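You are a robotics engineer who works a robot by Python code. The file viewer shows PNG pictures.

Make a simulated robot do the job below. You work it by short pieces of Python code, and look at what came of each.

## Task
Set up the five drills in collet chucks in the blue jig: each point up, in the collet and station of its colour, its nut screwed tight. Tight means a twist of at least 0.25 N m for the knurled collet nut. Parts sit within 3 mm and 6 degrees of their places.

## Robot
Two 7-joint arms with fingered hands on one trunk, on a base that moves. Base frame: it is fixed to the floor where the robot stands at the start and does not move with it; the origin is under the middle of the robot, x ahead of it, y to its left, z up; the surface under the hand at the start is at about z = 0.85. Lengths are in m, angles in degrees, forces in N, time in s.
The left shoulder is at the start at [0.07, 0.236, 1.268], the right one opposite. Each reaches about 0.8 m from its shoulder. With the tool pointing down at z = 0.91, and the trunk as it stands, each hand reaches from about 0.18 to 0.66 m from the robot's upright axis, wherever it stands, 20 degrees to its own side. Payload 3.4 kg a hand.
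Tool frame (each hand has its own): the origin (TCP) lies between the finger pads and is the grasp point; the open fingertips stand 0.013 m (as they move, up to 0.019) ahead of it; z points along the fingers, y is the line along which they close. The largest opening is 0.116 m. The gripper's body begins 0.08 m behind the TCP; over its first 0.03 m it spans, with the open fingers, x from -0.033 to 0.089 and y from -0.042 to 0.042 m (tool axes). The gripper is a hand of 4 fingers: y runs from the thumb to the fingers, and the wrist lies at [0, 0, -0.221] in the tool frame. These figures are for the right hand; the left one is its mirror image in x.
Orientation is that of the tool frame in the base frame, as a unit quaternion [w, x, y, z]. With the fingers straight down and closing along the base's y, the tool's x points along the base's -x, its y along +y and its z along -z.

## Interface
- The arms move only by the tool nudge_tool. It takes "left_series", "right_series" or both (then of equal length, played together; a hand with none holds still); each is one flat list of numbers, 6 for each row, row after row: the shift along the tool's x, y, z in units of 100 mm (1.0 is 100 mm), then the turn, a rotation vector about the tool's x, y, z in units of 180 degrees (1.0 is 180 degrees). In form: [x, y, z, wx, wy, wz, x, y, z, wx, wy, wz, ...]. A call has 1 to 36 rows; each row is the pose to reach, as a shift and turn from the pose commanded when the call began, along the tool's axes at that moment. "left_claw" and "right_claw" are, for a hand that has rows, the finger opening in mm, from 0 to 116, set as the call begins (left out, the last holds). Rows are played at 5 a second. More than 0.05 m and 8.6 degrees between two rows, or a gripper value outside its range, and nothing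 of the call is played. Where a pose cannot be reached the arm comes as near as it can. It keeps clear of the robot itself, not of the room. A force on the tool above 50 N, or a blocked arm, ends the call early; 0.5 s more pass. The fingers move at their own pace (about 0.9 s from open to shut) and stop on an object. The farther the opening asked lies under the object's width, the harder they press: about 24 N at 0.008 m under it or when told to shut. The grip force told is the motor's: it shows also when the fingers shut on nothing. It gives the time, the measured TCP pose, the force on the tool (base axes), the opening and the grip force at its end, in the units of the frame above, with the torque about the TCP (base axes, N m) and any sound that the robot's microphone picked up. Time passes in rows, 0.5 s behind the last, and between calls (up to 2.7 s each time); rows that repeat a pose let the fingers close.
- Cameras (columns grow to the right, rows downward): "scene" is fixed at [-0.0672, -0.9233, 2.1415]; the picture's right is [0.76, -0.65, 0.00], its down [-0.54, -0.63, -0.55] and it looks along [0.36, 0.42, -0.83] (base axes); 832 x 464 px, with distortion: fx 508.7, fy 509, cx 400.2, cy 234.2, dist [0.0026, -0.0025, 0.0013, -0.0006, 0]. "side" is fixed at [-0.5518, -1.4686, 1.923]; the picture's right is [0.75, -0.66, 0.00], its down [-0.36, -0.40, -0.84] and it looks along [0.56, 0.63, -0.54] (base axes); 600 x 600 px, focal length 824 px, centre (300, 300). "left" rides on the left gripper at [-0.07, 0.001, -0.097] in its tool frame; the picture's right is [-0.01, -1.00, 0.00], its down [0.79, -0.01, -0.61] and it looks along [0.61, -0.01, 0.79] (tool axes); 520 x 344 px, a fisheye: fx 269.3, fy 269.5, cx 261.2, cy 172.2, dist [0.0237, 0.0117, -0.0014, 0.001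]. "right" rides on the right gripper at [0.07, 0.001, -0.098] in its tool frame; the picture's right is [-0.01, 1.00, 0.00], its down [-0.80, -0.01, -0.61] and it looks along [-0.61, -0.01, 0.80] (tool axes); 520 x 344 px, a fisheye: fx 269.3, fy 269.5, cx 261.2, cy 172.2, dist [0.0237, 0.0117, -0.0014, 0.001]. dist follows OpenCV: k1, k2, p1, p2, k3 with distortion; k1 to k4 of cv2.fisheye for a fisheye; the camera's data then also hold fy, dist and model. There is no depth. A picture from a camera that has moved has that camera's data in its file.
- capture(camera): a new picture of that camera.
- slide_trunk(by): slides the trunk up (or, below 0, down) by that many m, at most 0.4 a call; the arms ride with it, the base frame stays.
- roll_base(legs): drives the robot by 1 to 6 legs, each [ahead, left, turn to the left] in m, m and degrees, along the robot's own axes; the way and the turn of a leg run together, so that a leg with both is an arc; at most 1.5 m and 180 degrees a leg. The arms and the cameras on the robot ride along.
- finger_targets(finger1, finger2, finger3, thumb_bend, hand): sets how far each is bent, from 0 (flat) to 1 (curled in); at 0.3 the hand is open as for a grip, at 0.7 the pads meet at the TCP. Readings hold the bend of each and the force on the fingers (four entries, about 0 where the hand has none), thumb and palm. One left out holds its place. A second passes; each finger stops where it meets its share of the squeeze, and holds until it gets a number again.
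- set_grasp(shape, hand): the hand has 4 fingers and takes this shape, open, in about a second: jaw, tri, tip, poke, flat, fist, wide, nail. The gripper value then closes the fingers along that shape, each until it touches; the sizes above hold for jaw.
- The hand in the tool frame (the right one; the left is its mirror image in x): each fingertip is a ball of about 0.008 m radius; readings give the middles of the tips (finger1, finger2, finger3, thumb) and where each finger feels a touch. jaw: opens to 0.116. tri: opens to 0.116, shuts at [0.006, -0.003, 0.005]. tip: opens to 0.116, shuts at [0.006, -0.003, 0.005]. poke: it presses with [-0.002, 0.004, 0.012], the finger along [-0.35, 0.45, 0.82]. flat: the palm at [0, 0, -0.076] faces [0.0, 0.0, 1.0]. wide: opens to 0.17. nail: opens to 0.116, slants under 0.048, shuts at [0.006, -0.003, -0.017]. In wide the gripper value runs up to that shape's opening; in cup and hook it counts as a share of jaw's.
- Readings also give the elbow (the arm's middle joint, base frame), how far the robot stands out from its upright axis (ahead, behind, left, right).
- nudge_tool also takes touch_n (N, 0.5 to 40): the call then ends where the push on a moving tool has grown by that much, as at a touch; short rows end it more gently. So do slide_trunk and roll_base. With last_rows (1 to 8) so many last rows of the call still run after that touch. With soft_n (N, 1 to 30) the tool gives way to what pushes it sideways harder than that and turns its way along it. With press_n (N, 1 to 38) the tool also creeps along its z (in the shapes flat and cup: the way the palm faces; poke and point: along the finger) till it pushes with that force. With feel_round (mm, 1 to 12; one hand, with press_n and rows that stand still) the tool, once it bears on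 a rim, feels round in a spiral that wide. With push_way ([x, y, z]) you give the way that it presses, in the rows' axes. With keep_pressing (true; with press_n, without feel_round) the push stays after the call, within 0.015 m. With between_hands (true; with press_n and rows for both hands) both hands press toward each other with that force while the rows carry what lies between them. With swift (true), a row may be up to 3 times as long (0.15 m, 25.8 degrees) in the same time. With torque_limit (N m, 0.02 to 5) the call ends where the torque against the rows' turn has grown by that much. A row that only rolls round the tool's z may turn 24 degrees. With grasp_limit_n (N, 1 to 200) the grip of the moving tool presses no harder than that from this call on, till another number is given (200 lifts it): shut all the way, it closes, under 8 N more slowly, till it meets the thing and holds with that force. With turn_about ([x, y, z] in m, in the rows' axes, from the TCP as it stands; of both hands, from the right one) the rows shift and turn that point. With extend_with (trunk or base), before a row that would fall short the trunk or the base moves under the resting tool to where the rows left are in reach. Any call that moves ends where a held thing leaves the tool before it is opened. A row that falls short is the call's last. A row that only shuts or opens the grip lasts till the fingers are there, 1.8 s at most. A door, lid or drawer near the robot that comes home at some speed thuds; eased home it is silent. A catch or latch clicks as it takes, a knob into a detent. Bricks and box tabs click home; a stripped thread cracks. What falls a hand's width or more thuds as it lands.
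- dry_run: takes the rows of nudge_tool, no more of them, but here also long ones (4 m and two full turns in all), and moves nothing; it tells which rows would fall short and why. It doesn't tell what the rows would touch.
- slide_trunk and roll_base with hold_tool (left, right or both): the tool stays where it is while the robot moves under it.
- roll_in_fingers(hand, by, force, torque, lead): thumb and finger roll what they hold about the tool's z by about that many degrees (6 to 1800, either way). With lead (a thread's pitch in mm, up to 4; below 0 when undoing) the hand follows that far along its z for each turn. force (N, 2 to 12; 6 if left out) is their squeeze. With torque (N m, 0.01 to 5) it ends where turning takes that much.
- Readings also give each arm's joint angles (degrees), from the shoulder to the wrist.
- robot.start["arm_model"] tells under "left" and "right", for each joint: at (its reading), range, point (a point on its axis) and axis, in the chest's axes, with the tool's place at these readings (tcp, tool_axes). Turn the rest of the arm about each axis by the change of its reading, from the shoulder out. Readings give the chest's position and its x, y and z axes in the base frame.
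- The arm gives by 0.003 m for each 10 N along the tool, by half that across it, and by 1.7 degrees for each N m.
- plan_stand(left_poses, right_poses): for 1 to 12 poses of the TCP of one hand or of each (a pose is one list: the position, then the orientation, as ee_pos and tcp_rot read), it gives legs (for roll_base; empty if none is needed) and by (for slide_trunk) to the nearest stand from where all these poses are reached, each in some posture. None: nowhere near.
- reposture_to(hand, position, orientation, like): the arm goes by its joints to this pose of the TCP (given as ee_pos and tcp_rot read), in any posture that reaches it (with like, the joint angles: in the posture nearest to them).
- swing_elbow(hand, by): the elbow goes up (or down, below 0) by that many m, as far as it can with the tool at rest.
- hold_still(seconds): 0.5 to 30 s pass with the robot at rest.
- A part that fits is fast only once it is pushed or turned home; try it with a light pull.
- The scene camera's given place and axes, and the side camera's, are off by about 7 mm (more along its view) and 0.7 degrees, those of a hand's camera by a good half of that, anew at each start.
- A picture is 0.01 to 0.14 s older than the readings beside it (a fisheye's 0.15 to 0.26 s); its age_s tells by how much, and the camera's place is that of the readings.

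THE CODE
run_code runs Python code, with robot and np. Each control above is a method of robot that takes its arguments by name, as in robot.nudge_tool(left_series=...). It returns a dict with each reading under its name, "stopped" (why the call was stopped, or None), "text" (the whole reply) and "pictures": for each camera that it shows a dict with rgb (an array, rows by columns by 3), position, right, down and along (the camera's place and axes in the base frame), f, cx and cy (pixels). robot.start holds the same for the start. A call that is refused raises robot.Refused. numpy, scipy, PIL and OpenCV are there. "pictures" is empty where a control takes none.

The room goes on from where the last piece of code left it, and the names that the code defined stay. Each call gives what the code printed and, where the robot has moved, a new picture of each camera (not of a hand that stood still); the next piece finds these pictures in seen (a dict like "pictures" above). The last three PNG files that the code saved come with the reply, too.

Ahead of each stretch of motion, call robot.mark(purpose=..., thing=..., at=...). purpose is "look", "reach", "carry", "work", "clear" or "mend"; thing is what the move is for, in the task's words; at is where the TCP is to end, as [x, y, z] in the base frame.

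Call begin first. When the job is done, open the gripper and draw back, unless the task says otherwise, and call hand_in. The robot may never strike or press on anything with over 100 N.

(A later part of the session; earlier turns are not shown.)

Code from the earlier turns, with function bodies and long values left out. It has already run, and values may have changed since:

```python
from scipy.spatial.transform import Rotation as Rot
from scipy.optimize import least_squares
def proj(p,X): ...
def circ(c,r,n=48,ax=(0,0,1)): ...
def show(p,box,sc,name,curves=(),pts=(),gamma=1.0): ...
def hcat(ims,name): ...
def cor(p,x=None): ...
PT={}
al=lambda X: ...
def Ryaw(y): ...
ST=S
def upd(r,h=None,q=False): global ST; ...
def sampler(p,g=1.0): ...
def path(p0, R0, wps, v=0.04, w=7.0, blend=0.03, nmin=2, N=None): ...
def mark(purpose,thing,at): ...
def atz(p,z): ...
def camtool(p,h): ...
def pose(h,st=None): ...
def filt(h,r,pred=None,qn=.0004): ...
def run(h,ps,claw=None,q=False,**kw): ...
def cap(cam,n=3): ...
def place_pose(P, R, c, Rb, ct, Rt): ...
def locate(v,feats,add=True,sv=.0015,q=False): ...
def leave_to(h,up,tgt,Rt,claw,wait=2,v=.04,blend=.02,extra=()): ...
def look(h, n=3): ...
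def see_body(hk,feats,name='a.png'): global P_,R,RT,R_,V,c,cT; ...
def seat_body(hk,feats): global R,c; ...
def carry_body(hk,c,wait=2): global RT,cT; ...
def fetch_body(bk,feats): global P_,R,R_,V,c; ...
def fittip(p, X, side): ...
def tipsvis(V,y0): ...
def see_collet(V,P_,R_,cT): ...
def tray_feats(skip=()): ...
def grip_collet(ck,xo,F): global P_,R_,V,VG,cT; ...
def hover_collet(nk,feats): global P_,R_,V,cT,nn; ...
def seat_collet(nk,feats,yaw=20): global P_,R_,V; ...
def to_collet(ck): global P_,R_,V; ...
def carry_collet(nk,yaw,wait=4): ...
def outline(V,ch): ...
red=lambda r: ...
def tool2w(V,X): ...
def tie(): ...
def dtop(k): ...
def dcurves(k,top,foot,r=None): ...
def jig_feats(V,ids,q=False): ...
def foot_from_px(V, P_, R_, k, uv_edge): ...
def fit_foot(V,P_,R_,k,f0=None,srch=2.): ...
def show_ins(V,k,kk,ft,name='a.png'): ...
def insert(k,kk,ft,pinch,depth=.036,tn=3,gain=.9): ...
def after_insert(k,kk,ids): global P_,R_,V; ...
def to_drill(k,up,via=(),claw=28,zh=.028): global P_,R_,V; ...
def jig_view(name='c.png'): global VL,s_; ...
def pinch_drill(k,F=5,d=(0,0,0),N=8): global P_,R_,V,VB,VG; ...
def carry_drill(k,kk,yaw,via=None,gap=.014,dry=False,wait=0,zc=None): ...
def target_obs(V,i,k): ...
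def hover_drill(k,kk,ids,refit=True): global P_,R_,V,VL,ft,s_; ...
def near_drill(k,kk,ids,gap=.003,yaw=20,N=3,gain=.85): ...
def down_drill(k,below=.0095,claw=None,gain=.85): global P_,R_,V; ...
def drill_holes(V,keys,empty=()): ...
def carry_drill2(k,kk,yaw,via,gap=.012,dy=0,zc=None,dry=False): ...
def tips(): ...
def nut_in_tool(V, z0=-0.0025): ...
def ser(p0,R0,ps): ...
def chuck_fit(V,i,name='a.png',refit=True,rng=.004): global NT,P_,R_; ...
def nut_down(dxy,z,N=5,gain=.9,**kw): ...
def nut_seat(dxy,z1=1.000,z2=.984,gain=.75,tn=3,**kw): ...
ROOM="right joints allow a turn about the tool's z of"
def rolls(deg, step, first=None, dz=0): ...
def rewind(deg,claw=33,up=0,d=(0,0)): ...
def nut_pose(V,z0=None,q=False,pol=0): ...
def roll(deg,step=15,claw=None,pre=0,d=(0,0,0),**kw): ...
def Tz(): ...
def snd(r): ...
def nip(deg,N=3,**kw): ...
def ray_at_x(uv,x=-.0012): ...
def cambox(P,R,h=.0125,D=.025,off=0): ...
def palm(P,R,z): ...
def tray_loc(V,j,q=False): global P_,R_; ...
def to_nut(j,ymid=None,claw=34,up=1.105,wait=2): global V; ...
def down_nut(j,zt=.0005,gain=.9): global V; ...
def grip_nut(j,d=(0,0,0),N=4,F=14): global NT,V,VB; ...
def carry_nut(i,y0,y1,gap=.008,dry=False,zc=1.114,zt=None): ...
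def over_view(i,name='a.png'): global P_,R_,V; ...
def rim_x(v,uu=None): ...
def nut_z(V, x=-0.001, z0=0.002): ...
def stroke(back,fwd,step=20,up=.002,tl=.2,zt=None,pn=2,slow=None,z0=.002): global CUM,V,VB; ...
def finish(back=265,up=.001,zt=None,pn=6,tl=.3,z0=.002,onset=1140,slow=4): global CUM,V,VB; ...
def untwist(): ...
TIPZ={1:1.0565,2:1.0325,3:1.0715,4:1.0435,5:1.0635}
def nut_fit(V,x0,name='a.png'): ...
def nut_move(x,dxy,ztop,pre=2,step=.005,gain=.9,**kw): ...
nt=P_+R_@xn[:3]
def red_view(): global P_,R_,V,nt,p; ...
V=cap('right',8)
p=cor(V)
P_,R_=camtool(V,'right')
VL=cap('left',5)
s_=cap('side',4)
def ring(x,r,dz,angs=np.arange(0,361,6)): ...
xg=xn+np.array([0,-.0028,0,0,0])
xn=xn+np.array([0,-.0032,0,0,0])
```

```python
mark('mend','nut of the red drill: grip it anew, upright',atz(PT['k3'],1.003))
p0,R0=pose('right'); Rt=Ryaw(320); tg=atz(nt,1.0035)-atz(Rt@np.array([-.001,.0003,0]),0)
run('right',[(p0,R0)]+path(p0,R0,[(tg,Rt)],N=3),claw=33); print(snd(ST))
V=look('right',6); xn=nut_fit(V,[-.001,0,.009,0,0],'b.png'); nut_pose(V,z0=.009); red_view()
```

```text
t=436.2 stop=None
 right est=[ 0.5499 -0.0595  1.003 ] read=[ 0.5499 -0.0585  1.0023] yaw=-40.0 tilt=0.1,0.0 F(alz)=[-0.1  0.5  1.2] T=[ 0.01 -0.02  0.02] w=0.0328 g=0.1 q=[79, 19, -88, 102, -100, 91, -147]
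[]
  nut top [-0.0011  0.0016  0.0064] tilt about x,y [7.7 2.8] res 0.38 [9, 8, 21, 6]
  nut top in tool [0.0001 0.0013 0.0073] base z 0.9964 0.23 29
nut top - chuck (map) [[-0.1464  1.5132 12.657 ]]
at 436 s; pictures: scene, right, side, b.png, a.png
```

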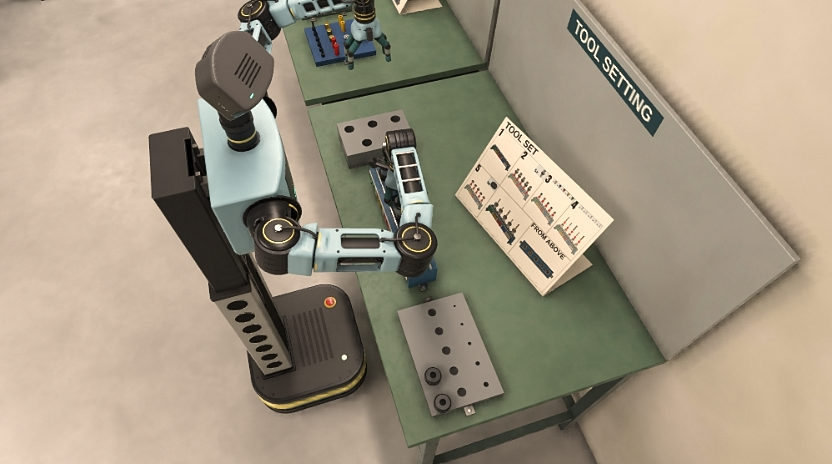

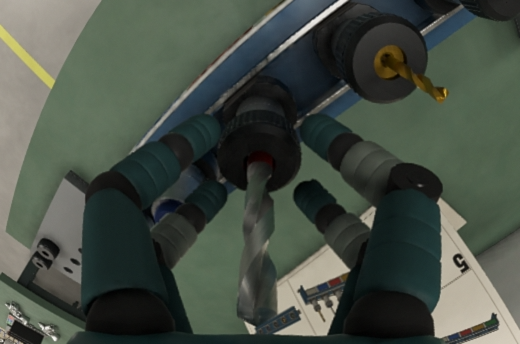

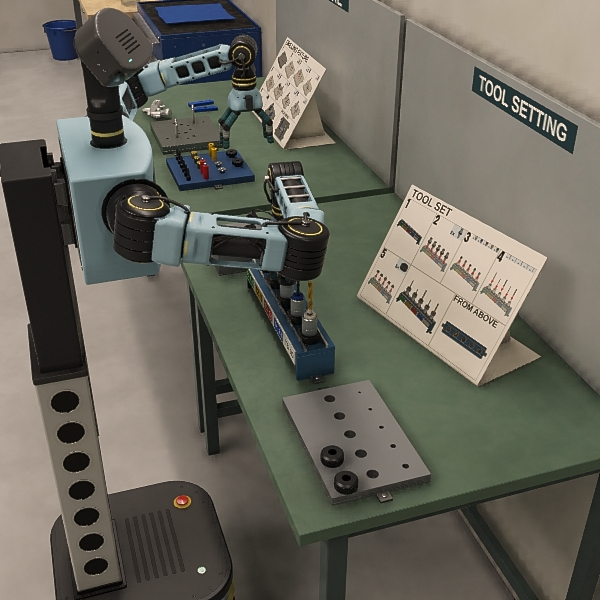

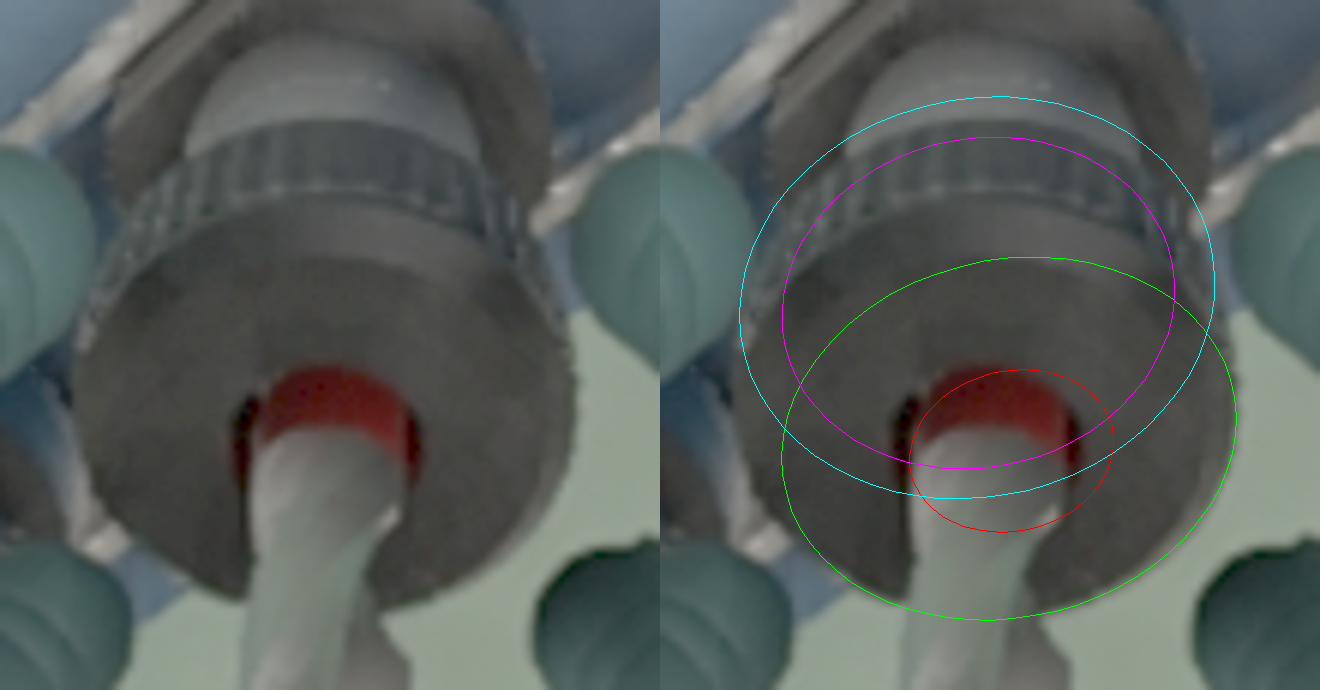

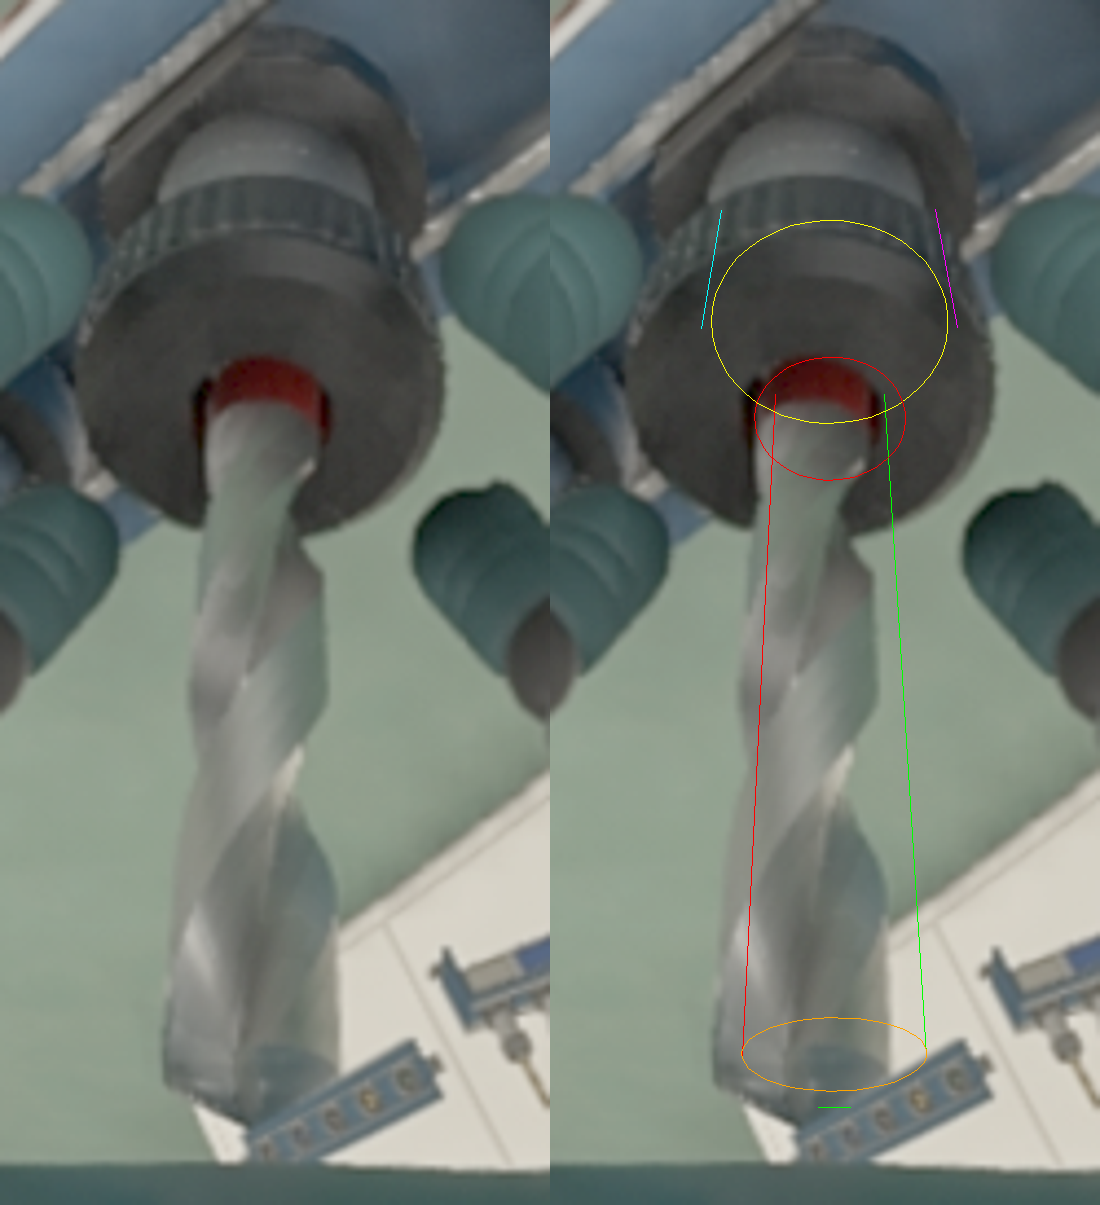

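```python
V=cap('right',10); p=cor(V); P_,R_=camtool(V,'right')
def fit_pts(obs,x0):
    # obs: (radius,dz,[pixels]); distance of each pixel from the projected ring
    an=np.arange(0,360,.5)
    def f(x): 
        o=[]
        for r,dz,pts in obs:
            q=proj(p,ring(x,r,dz,an)); c=q.mean(0)
            for e in np.array(pts,float):
                i=np.linalg.norm(q-e,axis=1).argmin(); t=q[(i+1)%len(q)]-q[i-1]; t/=np.linalg.norm(t); o.append((e-q[i])@np.array([t[1],-t[0]]))
        return np.array(o)
    so=least_squares(f,x0,x_scale=[.001]*3+[.02]*2,loss='soft_l1',f_scale=.3); return so.x,so.fun
c6=lambda L:[(205+x/6-.5,90+y/6-.5) for x,y in L]
obs=[(.0212,.02,c6([(215,142),(260,126),(330,120),(400,126),(460,150)])),
     (.01805,0,c6([(270,262),(330,255),(400,264),(470,300),(200,590),(245,604),(385,610),(440,592)])),
     (.0212,.0045,c6([(73,400),(578,400),(556,500),(95,500),(260,203),(330,195),(400,200),(470,228)])),
     (.0081,0,c6([(230,440),(422,440),(330,365),(285,374),(380,378)]))]
xf,e=fit_pts(obs,[-.002,0,.008,0,0]); print(xf[:3],np.degrees(xf[3:]),e.round(1)); print('abs top',P_+R_@xf[:3],al(P_+R_@xf[:3]-PT['k3']))
hcat([show(p,(205,90,315,205),6,None,gamma=.4),show(p,(205,90,315,205),6,None,[ring(xf,r,dz) for r,dz,_ in obs],gamma=.4)],'a.png')
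VL=cap('left',6); s_=cap('side',5)
hcat([show(cor(VL),(200,235,300,344),7,None,[ring(xf,.01805,0),ring(xf,.0212,.02),circ(atz(PT['k2'],.989),.018)],gamma=.6),show(s_,(255,235,320,320),9,None,gamma=.6)],'b.png')
```

```text
[-0.0041 -0.0005  0.0111] [ 1.0453 -1.4461] [-0.2 -0.2 -0.7  0.1  0.6 -0.1 -0.   0.1 -0.3  0.4 -0.5 -0.5 -0.2  0.5  0.2  1.1  1.1 -0.5 -0.5  0.2  0.2 -0.1 -0.6  0.3  0.1  0.2]
abs top [ 0.4822 -0.2752  0.9927] [[ 0.0008 -0.002   0.008 ]]
at 436 s; pictures: a.png, b.png
```

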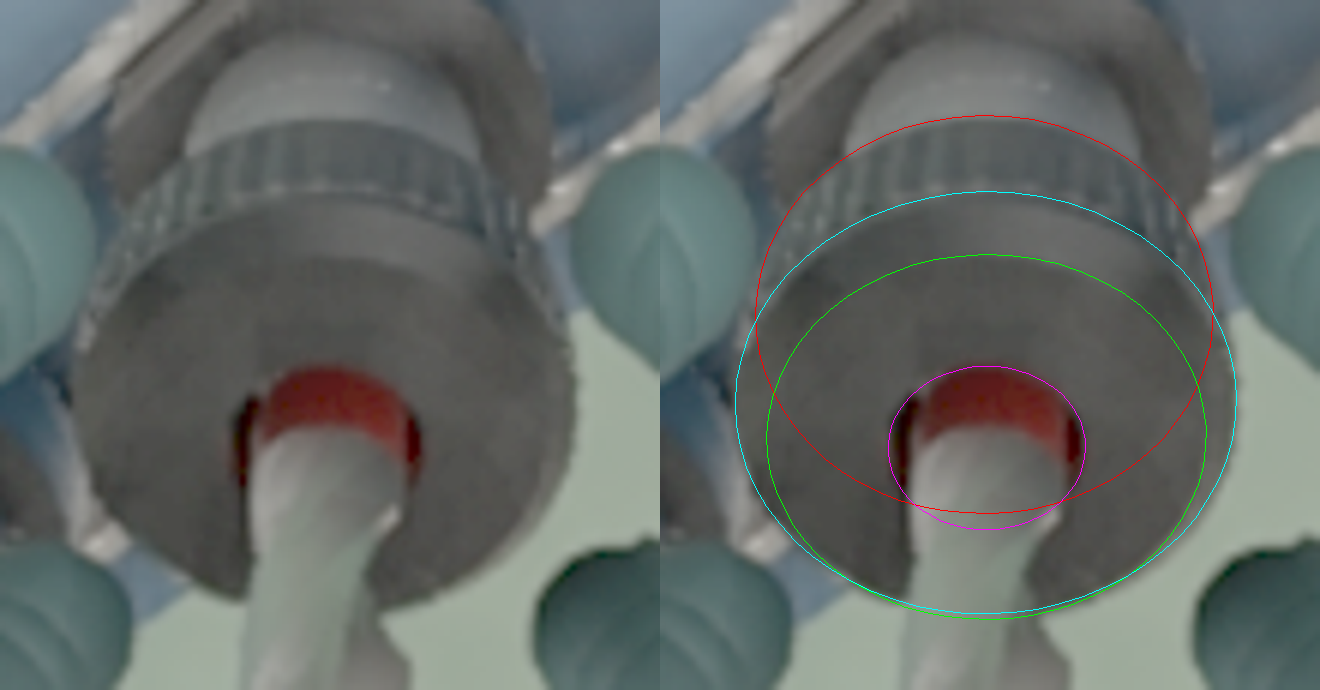

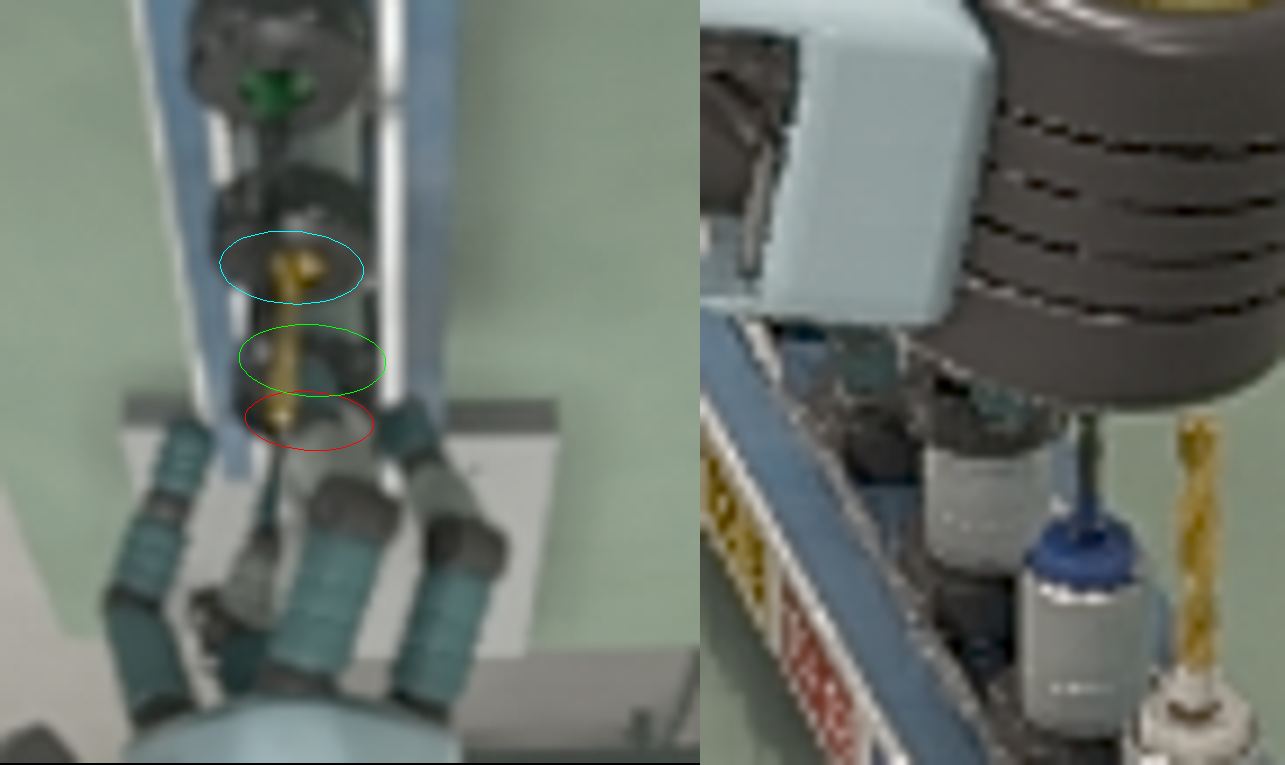

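```python
mark('work','screw the nut of the red drill tight',pose('right')[0])
VB=V; print(ST[ROOM])
r=roll(308,17,claw=0,pre=3,d=(-.0023,-.0007,.0018),press_n=4,torque_limit=.2); CUM=r['turned']
V=look('right',6); print(nut_z(V,z0=.008)); hcat([show(v,(190,90,330,344),4.2,None,gamma=.5) for v in (VB,V)],'a.png')
```

```text
[330.0, -20.0]
t=441.4 stop=None
 right est=[ 0.5493 -0.0589  1.0011] read=[ 0.5493 -0.0589  1.0011] yaw=11.9 tilt=0.0,-0.0 F(alz)=[-2.2  0.1  3.3] T=[ 0.01 -0.04  0.02] w=0.0090 g=13.7 q=[58, 15, -66, 102, -119, 109, 154]
  turned 308.0 dz -1.2 room [20.0, -330.0] []
  tips [[0.0189, 0.011, 0.0051], [-0.0194, 0.015, 0.0044], [-0.019, -0.0155, 0.0033], [0.0201, -0.0099, 0.0044]] 
  ff [18.2, 17.4, 14.2, 0.0, 14.7, 0.0] 
  touch [[0.0139, 0.0122, 0.0125], [-0.0148, 0.0156, 0.0127], [-0.0141, -0.0161, 0.0126], [0.0156, -0.011, 0.0131]]
(np.float64(0.004647814504686834), array([-0.0008, -0.0001,  0.0043]))
at 441 s; pictures: scene, right, side, a.png
```

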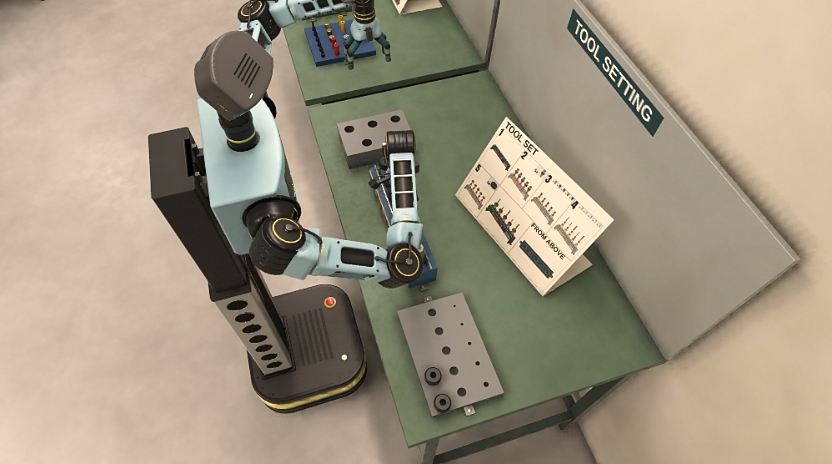

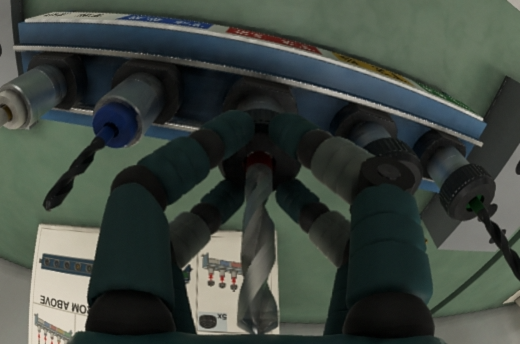

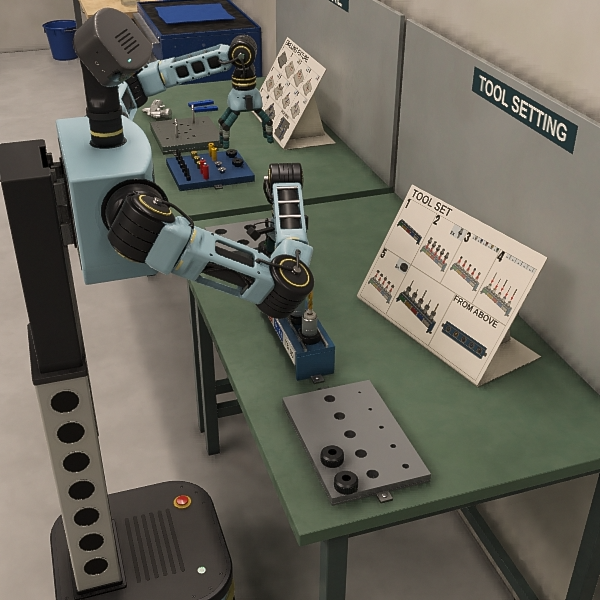

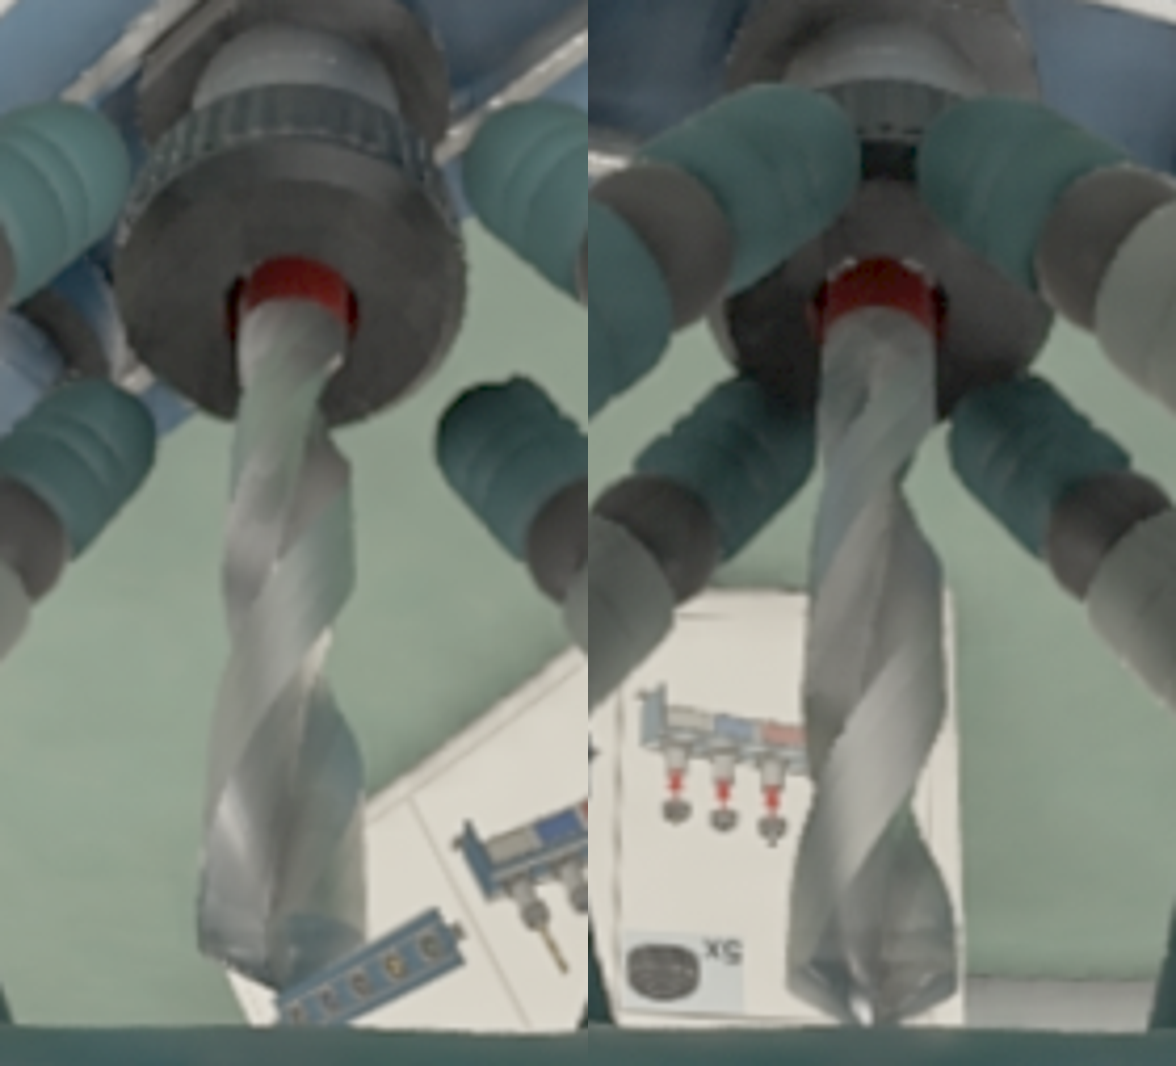

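```python
def nut_xy(V,z,name=None,free=False):
    global p,P_,R_
    p=cor(V); P_,R_=camtool(V,'right'); sm=sampler(p,.6)
    rings=[(.0210,.02,np.arange(-36,37,4),1),(.0212,.0045,np.r_[np.arange(85,140,4),np.arange(-139,-84,4)],1)]
    def score(x):
        s=0
        for r,dz,an,pol in rings:
            g=(sm(proj(p,ring(x,r+.0005,dz,an)))-sm(proj(p,ring(x,r-.0005,dz,an)))).mean(1); s+=np.mean(np.sign(g)*np.sqrt(abs(g)))
        return s
    G=[np.array([a,b,z,0,0]) for a in np.arange(-.006,.0041,.0004) for b in np.arange(-.004,.0041,.0004)]
    x=max(G,key=score); print('  nut xy at z',z,x[:2].round(4))
    if name: show(p,(190,90,330,344),4.2,name,[ring(x,r,dz) for r,dz,_,_ in rings]+[ring(x,.0081,0)],gamma=.5)
    return x
print('check on the earlier open view'); nut_xy(VB,.0105)
print(al(np.array(ST['right_elbow'])))
rewind(312,up=.0022); V=look('right',6); x=nut_xy(V,.009,'a.png'); print(al(np.array(ST['right_elbow'])))
```

```text
check on the earlier open view
  nut xy at z 0.0105 [-0.0044 -0.0004]
[[ 0.4544 -0.3392  1.1381]]
t=445.1 stop=None
 right est=[ 0.5508 -0.059   1.001 ] read=[ 0.5508 -0.059   1.001 ] yaw=-35.9 tilt=-0.1,-0.1 F(alz)=[ 0.7 -0.2 -0.1] T=[-0.01 -0.05  0.  ] w=0.0330 g=0.0 q=[83, 19, -92, 102, -97, 88, -151]
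  room [330.0, -20.0]
  nut xy at z 0.009 [-0.0008  0.0008]
[[ 0.4831 -0.3592  1.2392]]
at 445 s; pictures: scene, right, side, a.png
```

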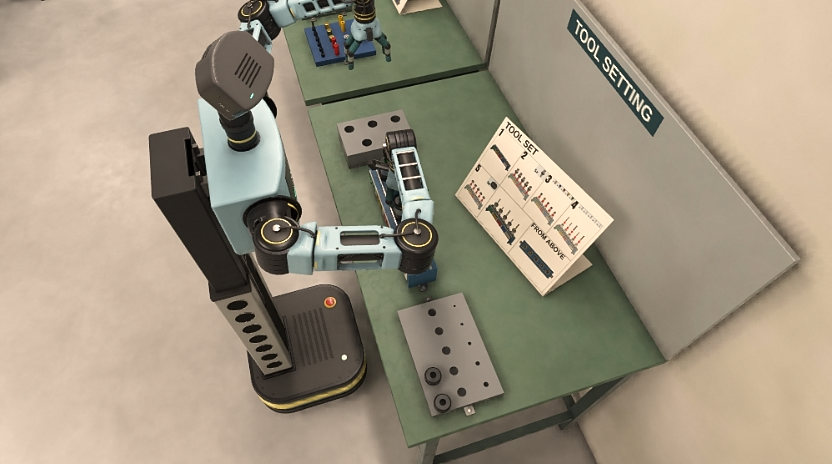

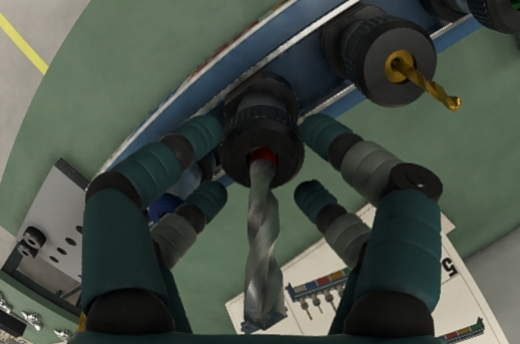

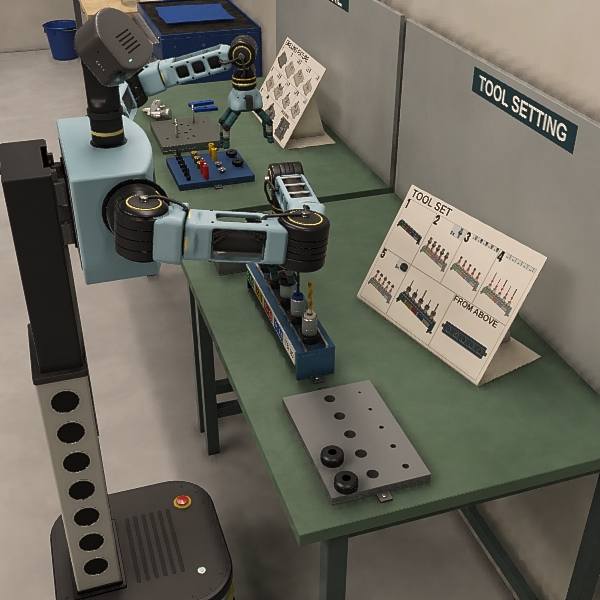

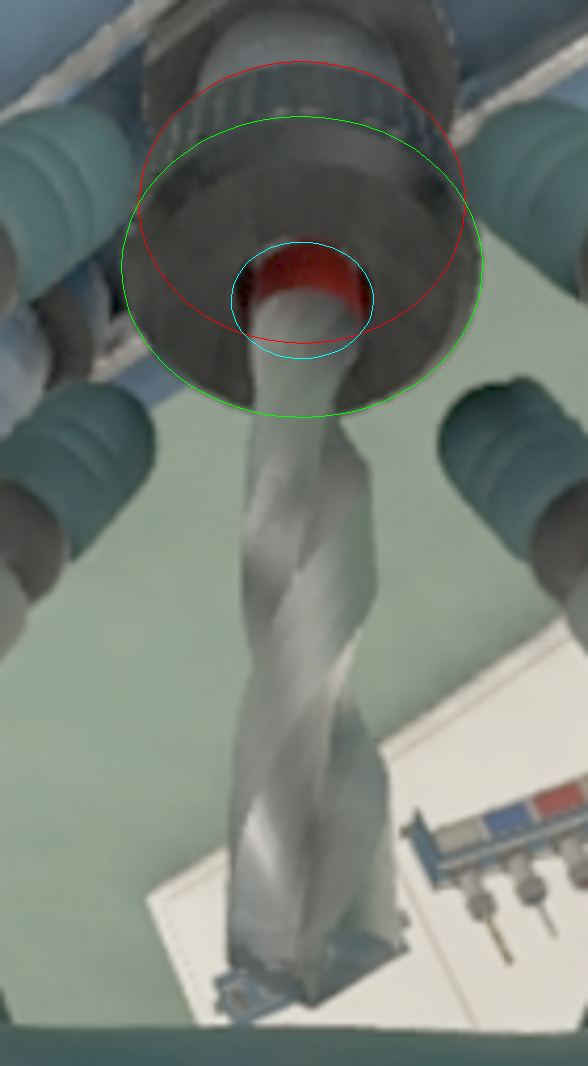

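```python
def hstroke(x,fwd,dz=0,pn=2.5,step=20):
    global V,VB,CUM
    r=roll(fwd,step,claw=0,pre=2,d=(.8*(x[0]+.001),.8*(x[1]-.0003),dz),press_n=pn,torque_limit=.2); CUM+=r['turned']
    VB=V; V=look('right',6); print('  CUM',round(CUM),'elbow',al(np.array(ST['right_elbow']))); hcat([show(v,(190,90,330,344),4.2,None,gamma=.5) for v in (VB,V)],'a.png')
hstroke(x,295,dz=.0005)
```

```text
t=450.7 stop=None
 right est=[ 0.5503 -0.0598  0.9997] read=[ 0.5503 -0.0598  0.9997] yaw=28.7 tilt=-0.3,-0.0 F(alz)=[-0.7 -3.1  1.3] T=[-0.05 -0.08  0.02] w=0.0096 g=13.8 q=[68, 18, -76, 103, -110, 101, 141]
  turned 295.4 dz -1.3 room [40.0, -310.0] []
  tips [[0.019, 0.0124, 0.0042], [-0.0191, 0.0143, 0.0052], [-0.0189, -0.0148, 0.0055], [0.02, -0.01, 0.0039]] 
  ff [13.6, 15.8, 15.3, 0.0, 14.4, 0.0] 
  touch [[0.0133, 0.0138, 0.0133], [-0.0138, 0.0177, 0.0142], [-0.0138, -0.015, 0.0137], [0.0153, -0.0103, 0.0131]]
  CUM 603 elbow [[ 0.4672 -0.3509  1.1764]]
at 451 s; pictures: scene, right, side, a.png
```

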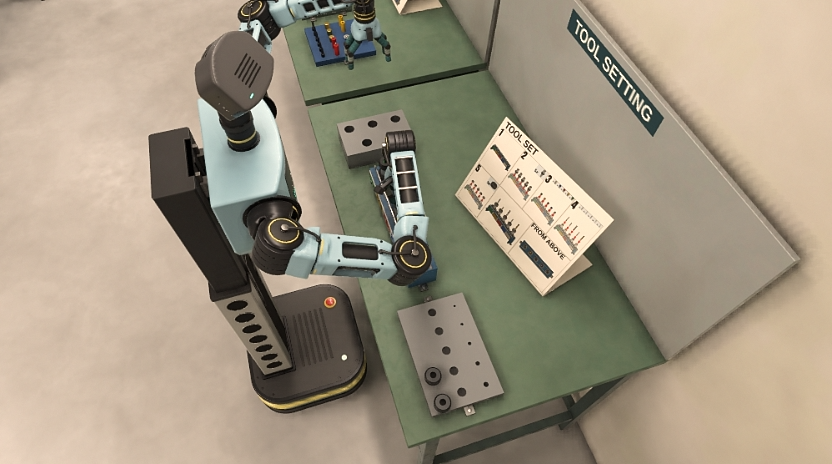

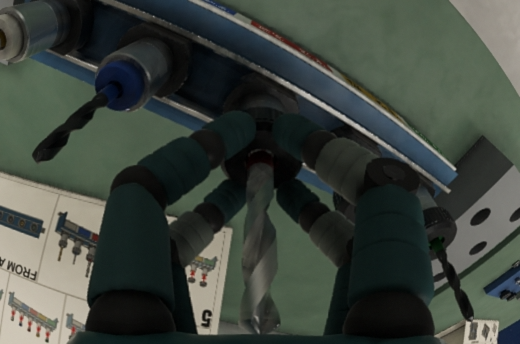

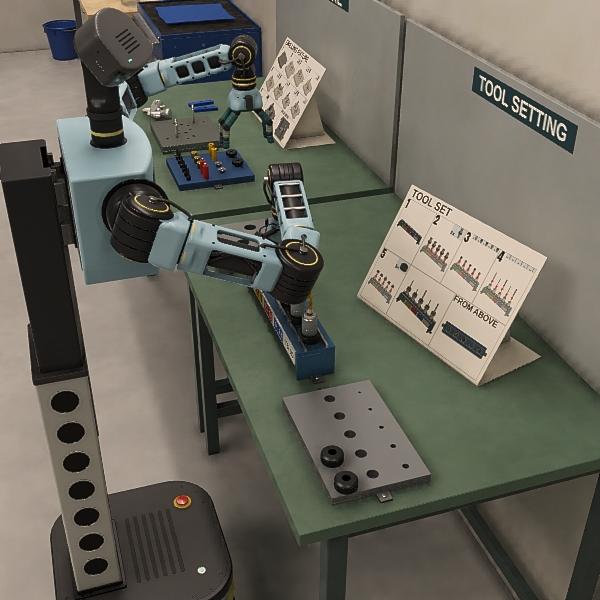

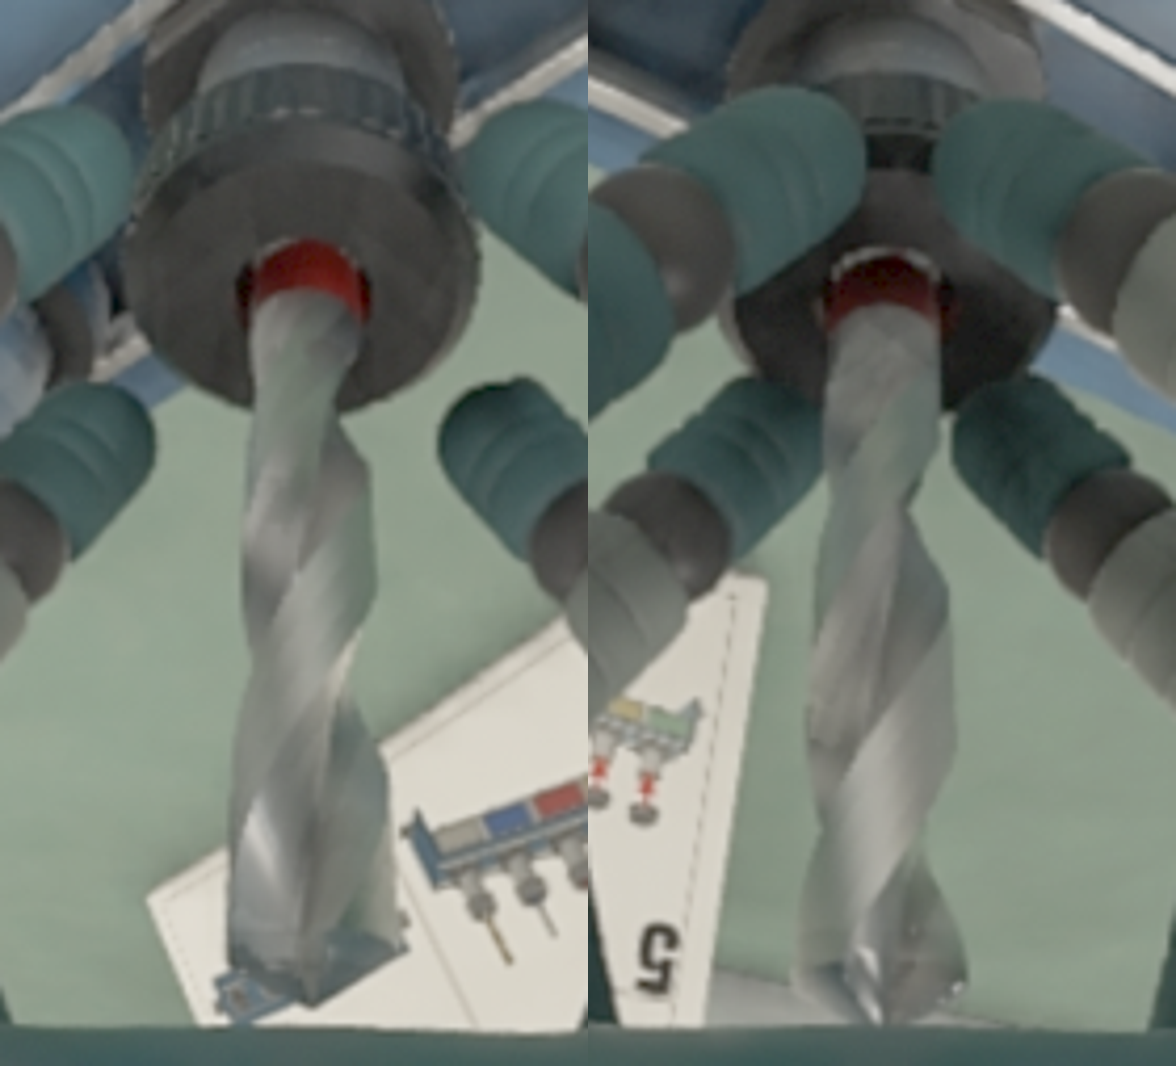

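```python
rewind(295,up=.0008); V=look('right',6); x=nut_xy(V,.009)
hstroke(x,295,dz=0)
```

```text
t=454.9 stop=None
 right est=[ 0.5511 -0.0601  1.0001] read=[ 0.5511 -0.0601  1.0001] yaw=-35.9 tilt=-0.1,-0.0 F(alz)=[ 0.6 -0.5  0. ] T=[-0.   -0.02  0.  ] w=0.0332 g=0.1 q=[84, 19, -92, 102, -97, 87, -151]
  room [330.0, -20.0]
  nut xy at z 0.009 [-0.0008  0.0004]
t=460.2 stop=None
 right est=[ 0.5497 -0.0594  1.0001] read=[ 0.5497 -0.0594  1.0001] yaw=28.7 tilt=-0.1,0.1 F(alz)=[-0.5 -2.4  2. ] T=[-0.1   0.02  0.02] w=0.0087 g=14.2 q=[68, 18, -77, 102, -109, 100, 142]
  turned 295.4 dz 0.0 room [40.0, -310.0] []
  tips [[0.0195, 0.0124, 0.0048], [-0.019, 0.0156, 0.005], [-0.0196, -0.0153, 0.0042], [0.0198, -0.011, 0.0048]] 
  ff [16.9, 17.5, 18.2, 0.0, 15.5, 0.0] 
  touch [[0.0145, 0.0128, 0.0137], [-0.0141, 0.0149, 0.0146], [-0.0134, -0.0158, 0.0125], [0.0165, -0.0122, 0.0136]]
  CUM 899 elbow [[ 0.4703 -0.3537  1.182 ]]
at 460 s; pictures: scene, side, a.png
```

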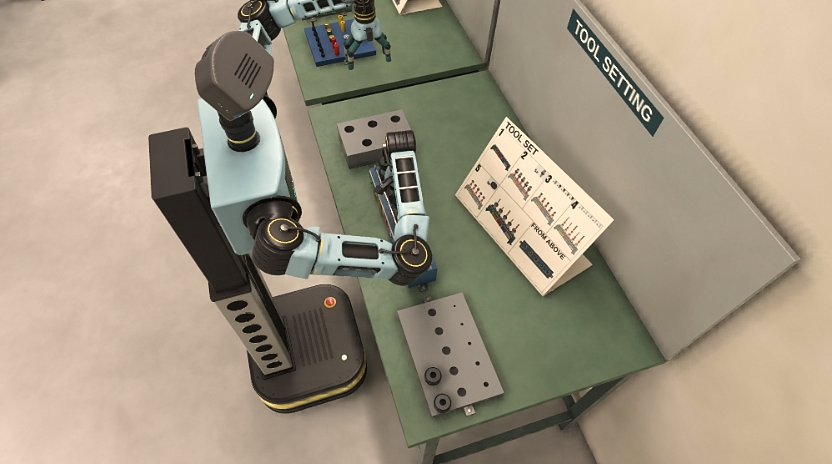

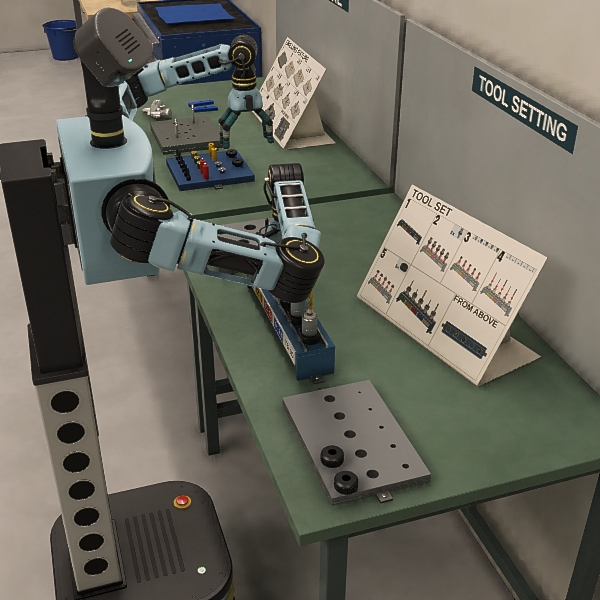

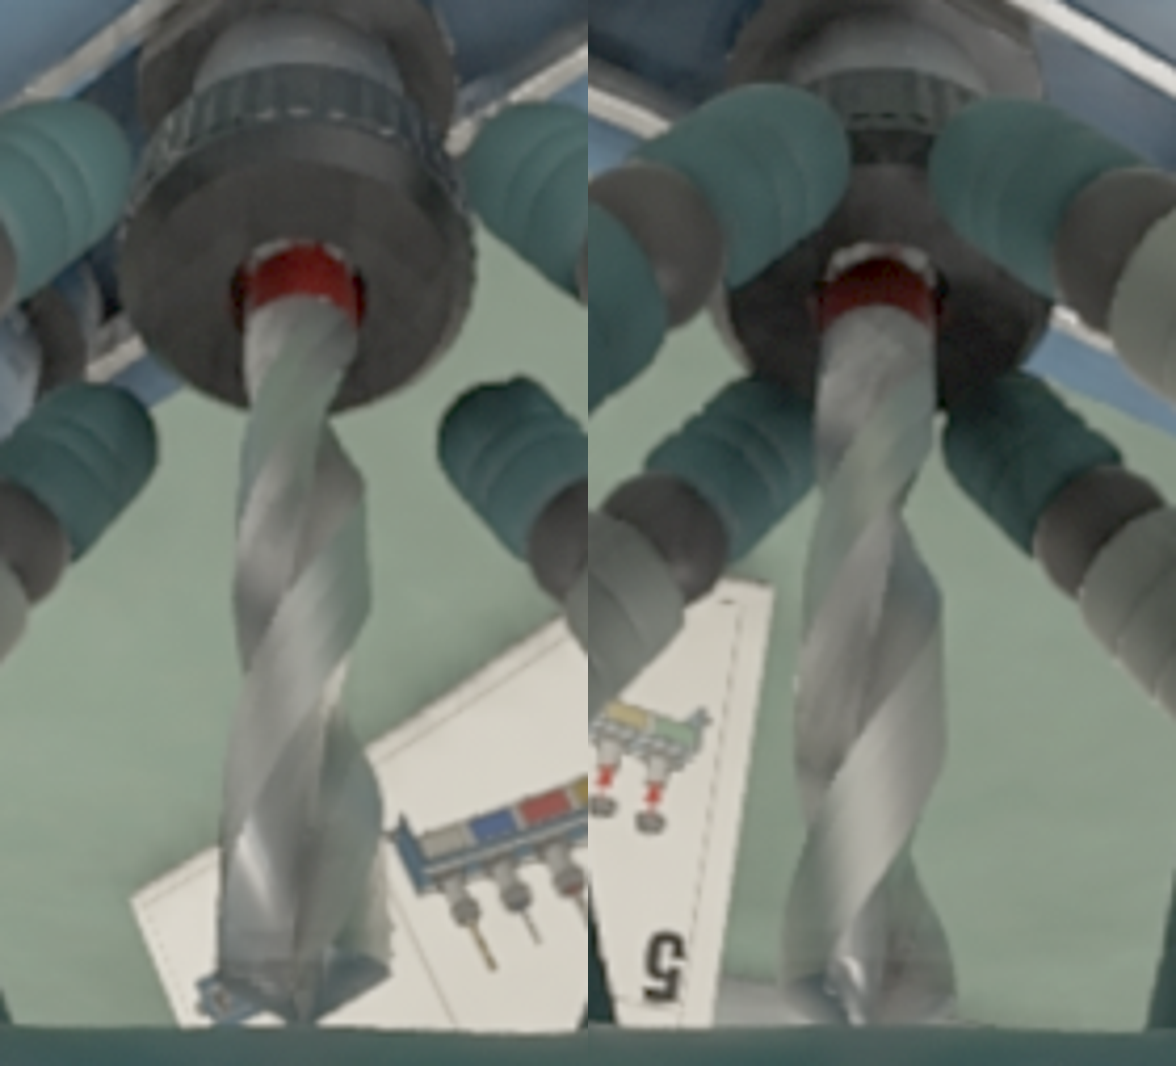

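```python
def finish(back=265,up=.001,z=.009,dz=0,pn=4,tl=.3,onset=1145,slow=4):
    global V,VB,CUM
    rewind(back,up=up); V=look('right',5); t=nut_xy(V,z)
    fast=max(0,onset-36-CUM); st=[10]
    tail=[14,10,7,5]; m=max(0,fast-sum(tail)-10); k=int(np.ceil(m/20)); st+=[m/k]*k if k else []; st+=tail
    while len(st)<34 and sum(st)+slow<=back+12: st.append(slow)
    sh=[8*(t[0]+.001),8*(t[1]-.0003),dz*10,0,0]
    rows=[x for a in [0,0]+list(np.cumsum(st)) for x in sh+[a/180]]
    R0=pose('right',ST)[1]; q0=ST['right_joint angles'][6]
    r=robot.nudge_tool(right_series=[float(x) for x in rows],right_claw=0,press_n=pn,torque_limit=tl); filt('right',r); upd(r,'right')
    t=np.degrees(Rot.from_matrix(R0.T@pose('right',r)[1]).as_rotvec()[2]); t+=360*round((r['right_joint angles'][6]-q0-t)/360); CUM+=t
    print('  turned',round(t,1),'of',round(sum(st)),'CUM',round(CUM),snd(r)); tips()
    VB=V; V=look('right',6); hcat([show(v,(190,90,330,344),4.2,None,gamma=.5) for v in (VB,V)],'a.png'); return r
r=finish(back=285,up=.0002,z=.009,pn=4)
```

```text
t=464.4 stop=None
 right est=[ 0.5495 -0.0579  0.9991] read=[ 0.5495 -0.0579  0.9991] yaw=-45.8 tilt=0.0,-0.0 F(alz)=[-0.2 -0.1 -0.4] T=[-0.05 -0.02  0.03] w=0.0336 g=0.0 q=[84, 19, -93, 102, -97, 87, -141]
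  room [320.0, -30.0]
  nut xy at z 0.009 [-0.0024  0.0008]
t=471.3 stop=stopped in row 29 (right hand): the torque grew by the amount asked; the commanded pose is now the measured one
 right est=[ 0.5515 -0.06    0.9983] read=[ 0.5515 -0.06    0.9983] yaw=55.1 tilt=-0.1,-0.2 F(alz)=[ 0.4 -2.8  1.8] T=[ 0.02 -0.04  0.04] w=0.0092 g=13.6 q=[71, 18, -80, 102, -107, 98, 116]
 extra: {'stopped in row 29 (right hand)': 'the torque grew by the amount asked; the commanded pose is now the measured one'}
  turned 259.1 of 290 CUM 1158 []
  tips [[0.0183, 0.0124, 0.005], [-0.0192, 0.0148, 0.0048], [-0.0192, -0.0141, 0.0049], [0.0199, -0.0117, 0.004]] 
  ff [18.2, 15.5, 15.3, 0.0, 14.5, 0.0] 
  touch [[0.013, 0.0146, 0.0133], [-0.0133, 0.0159, 0.0133], [-0.0146, -0.015, 0.0133], [0.0156, -0.0107, 0.0132]]
at 471 s; pictures: scene, right, side, a.png
```

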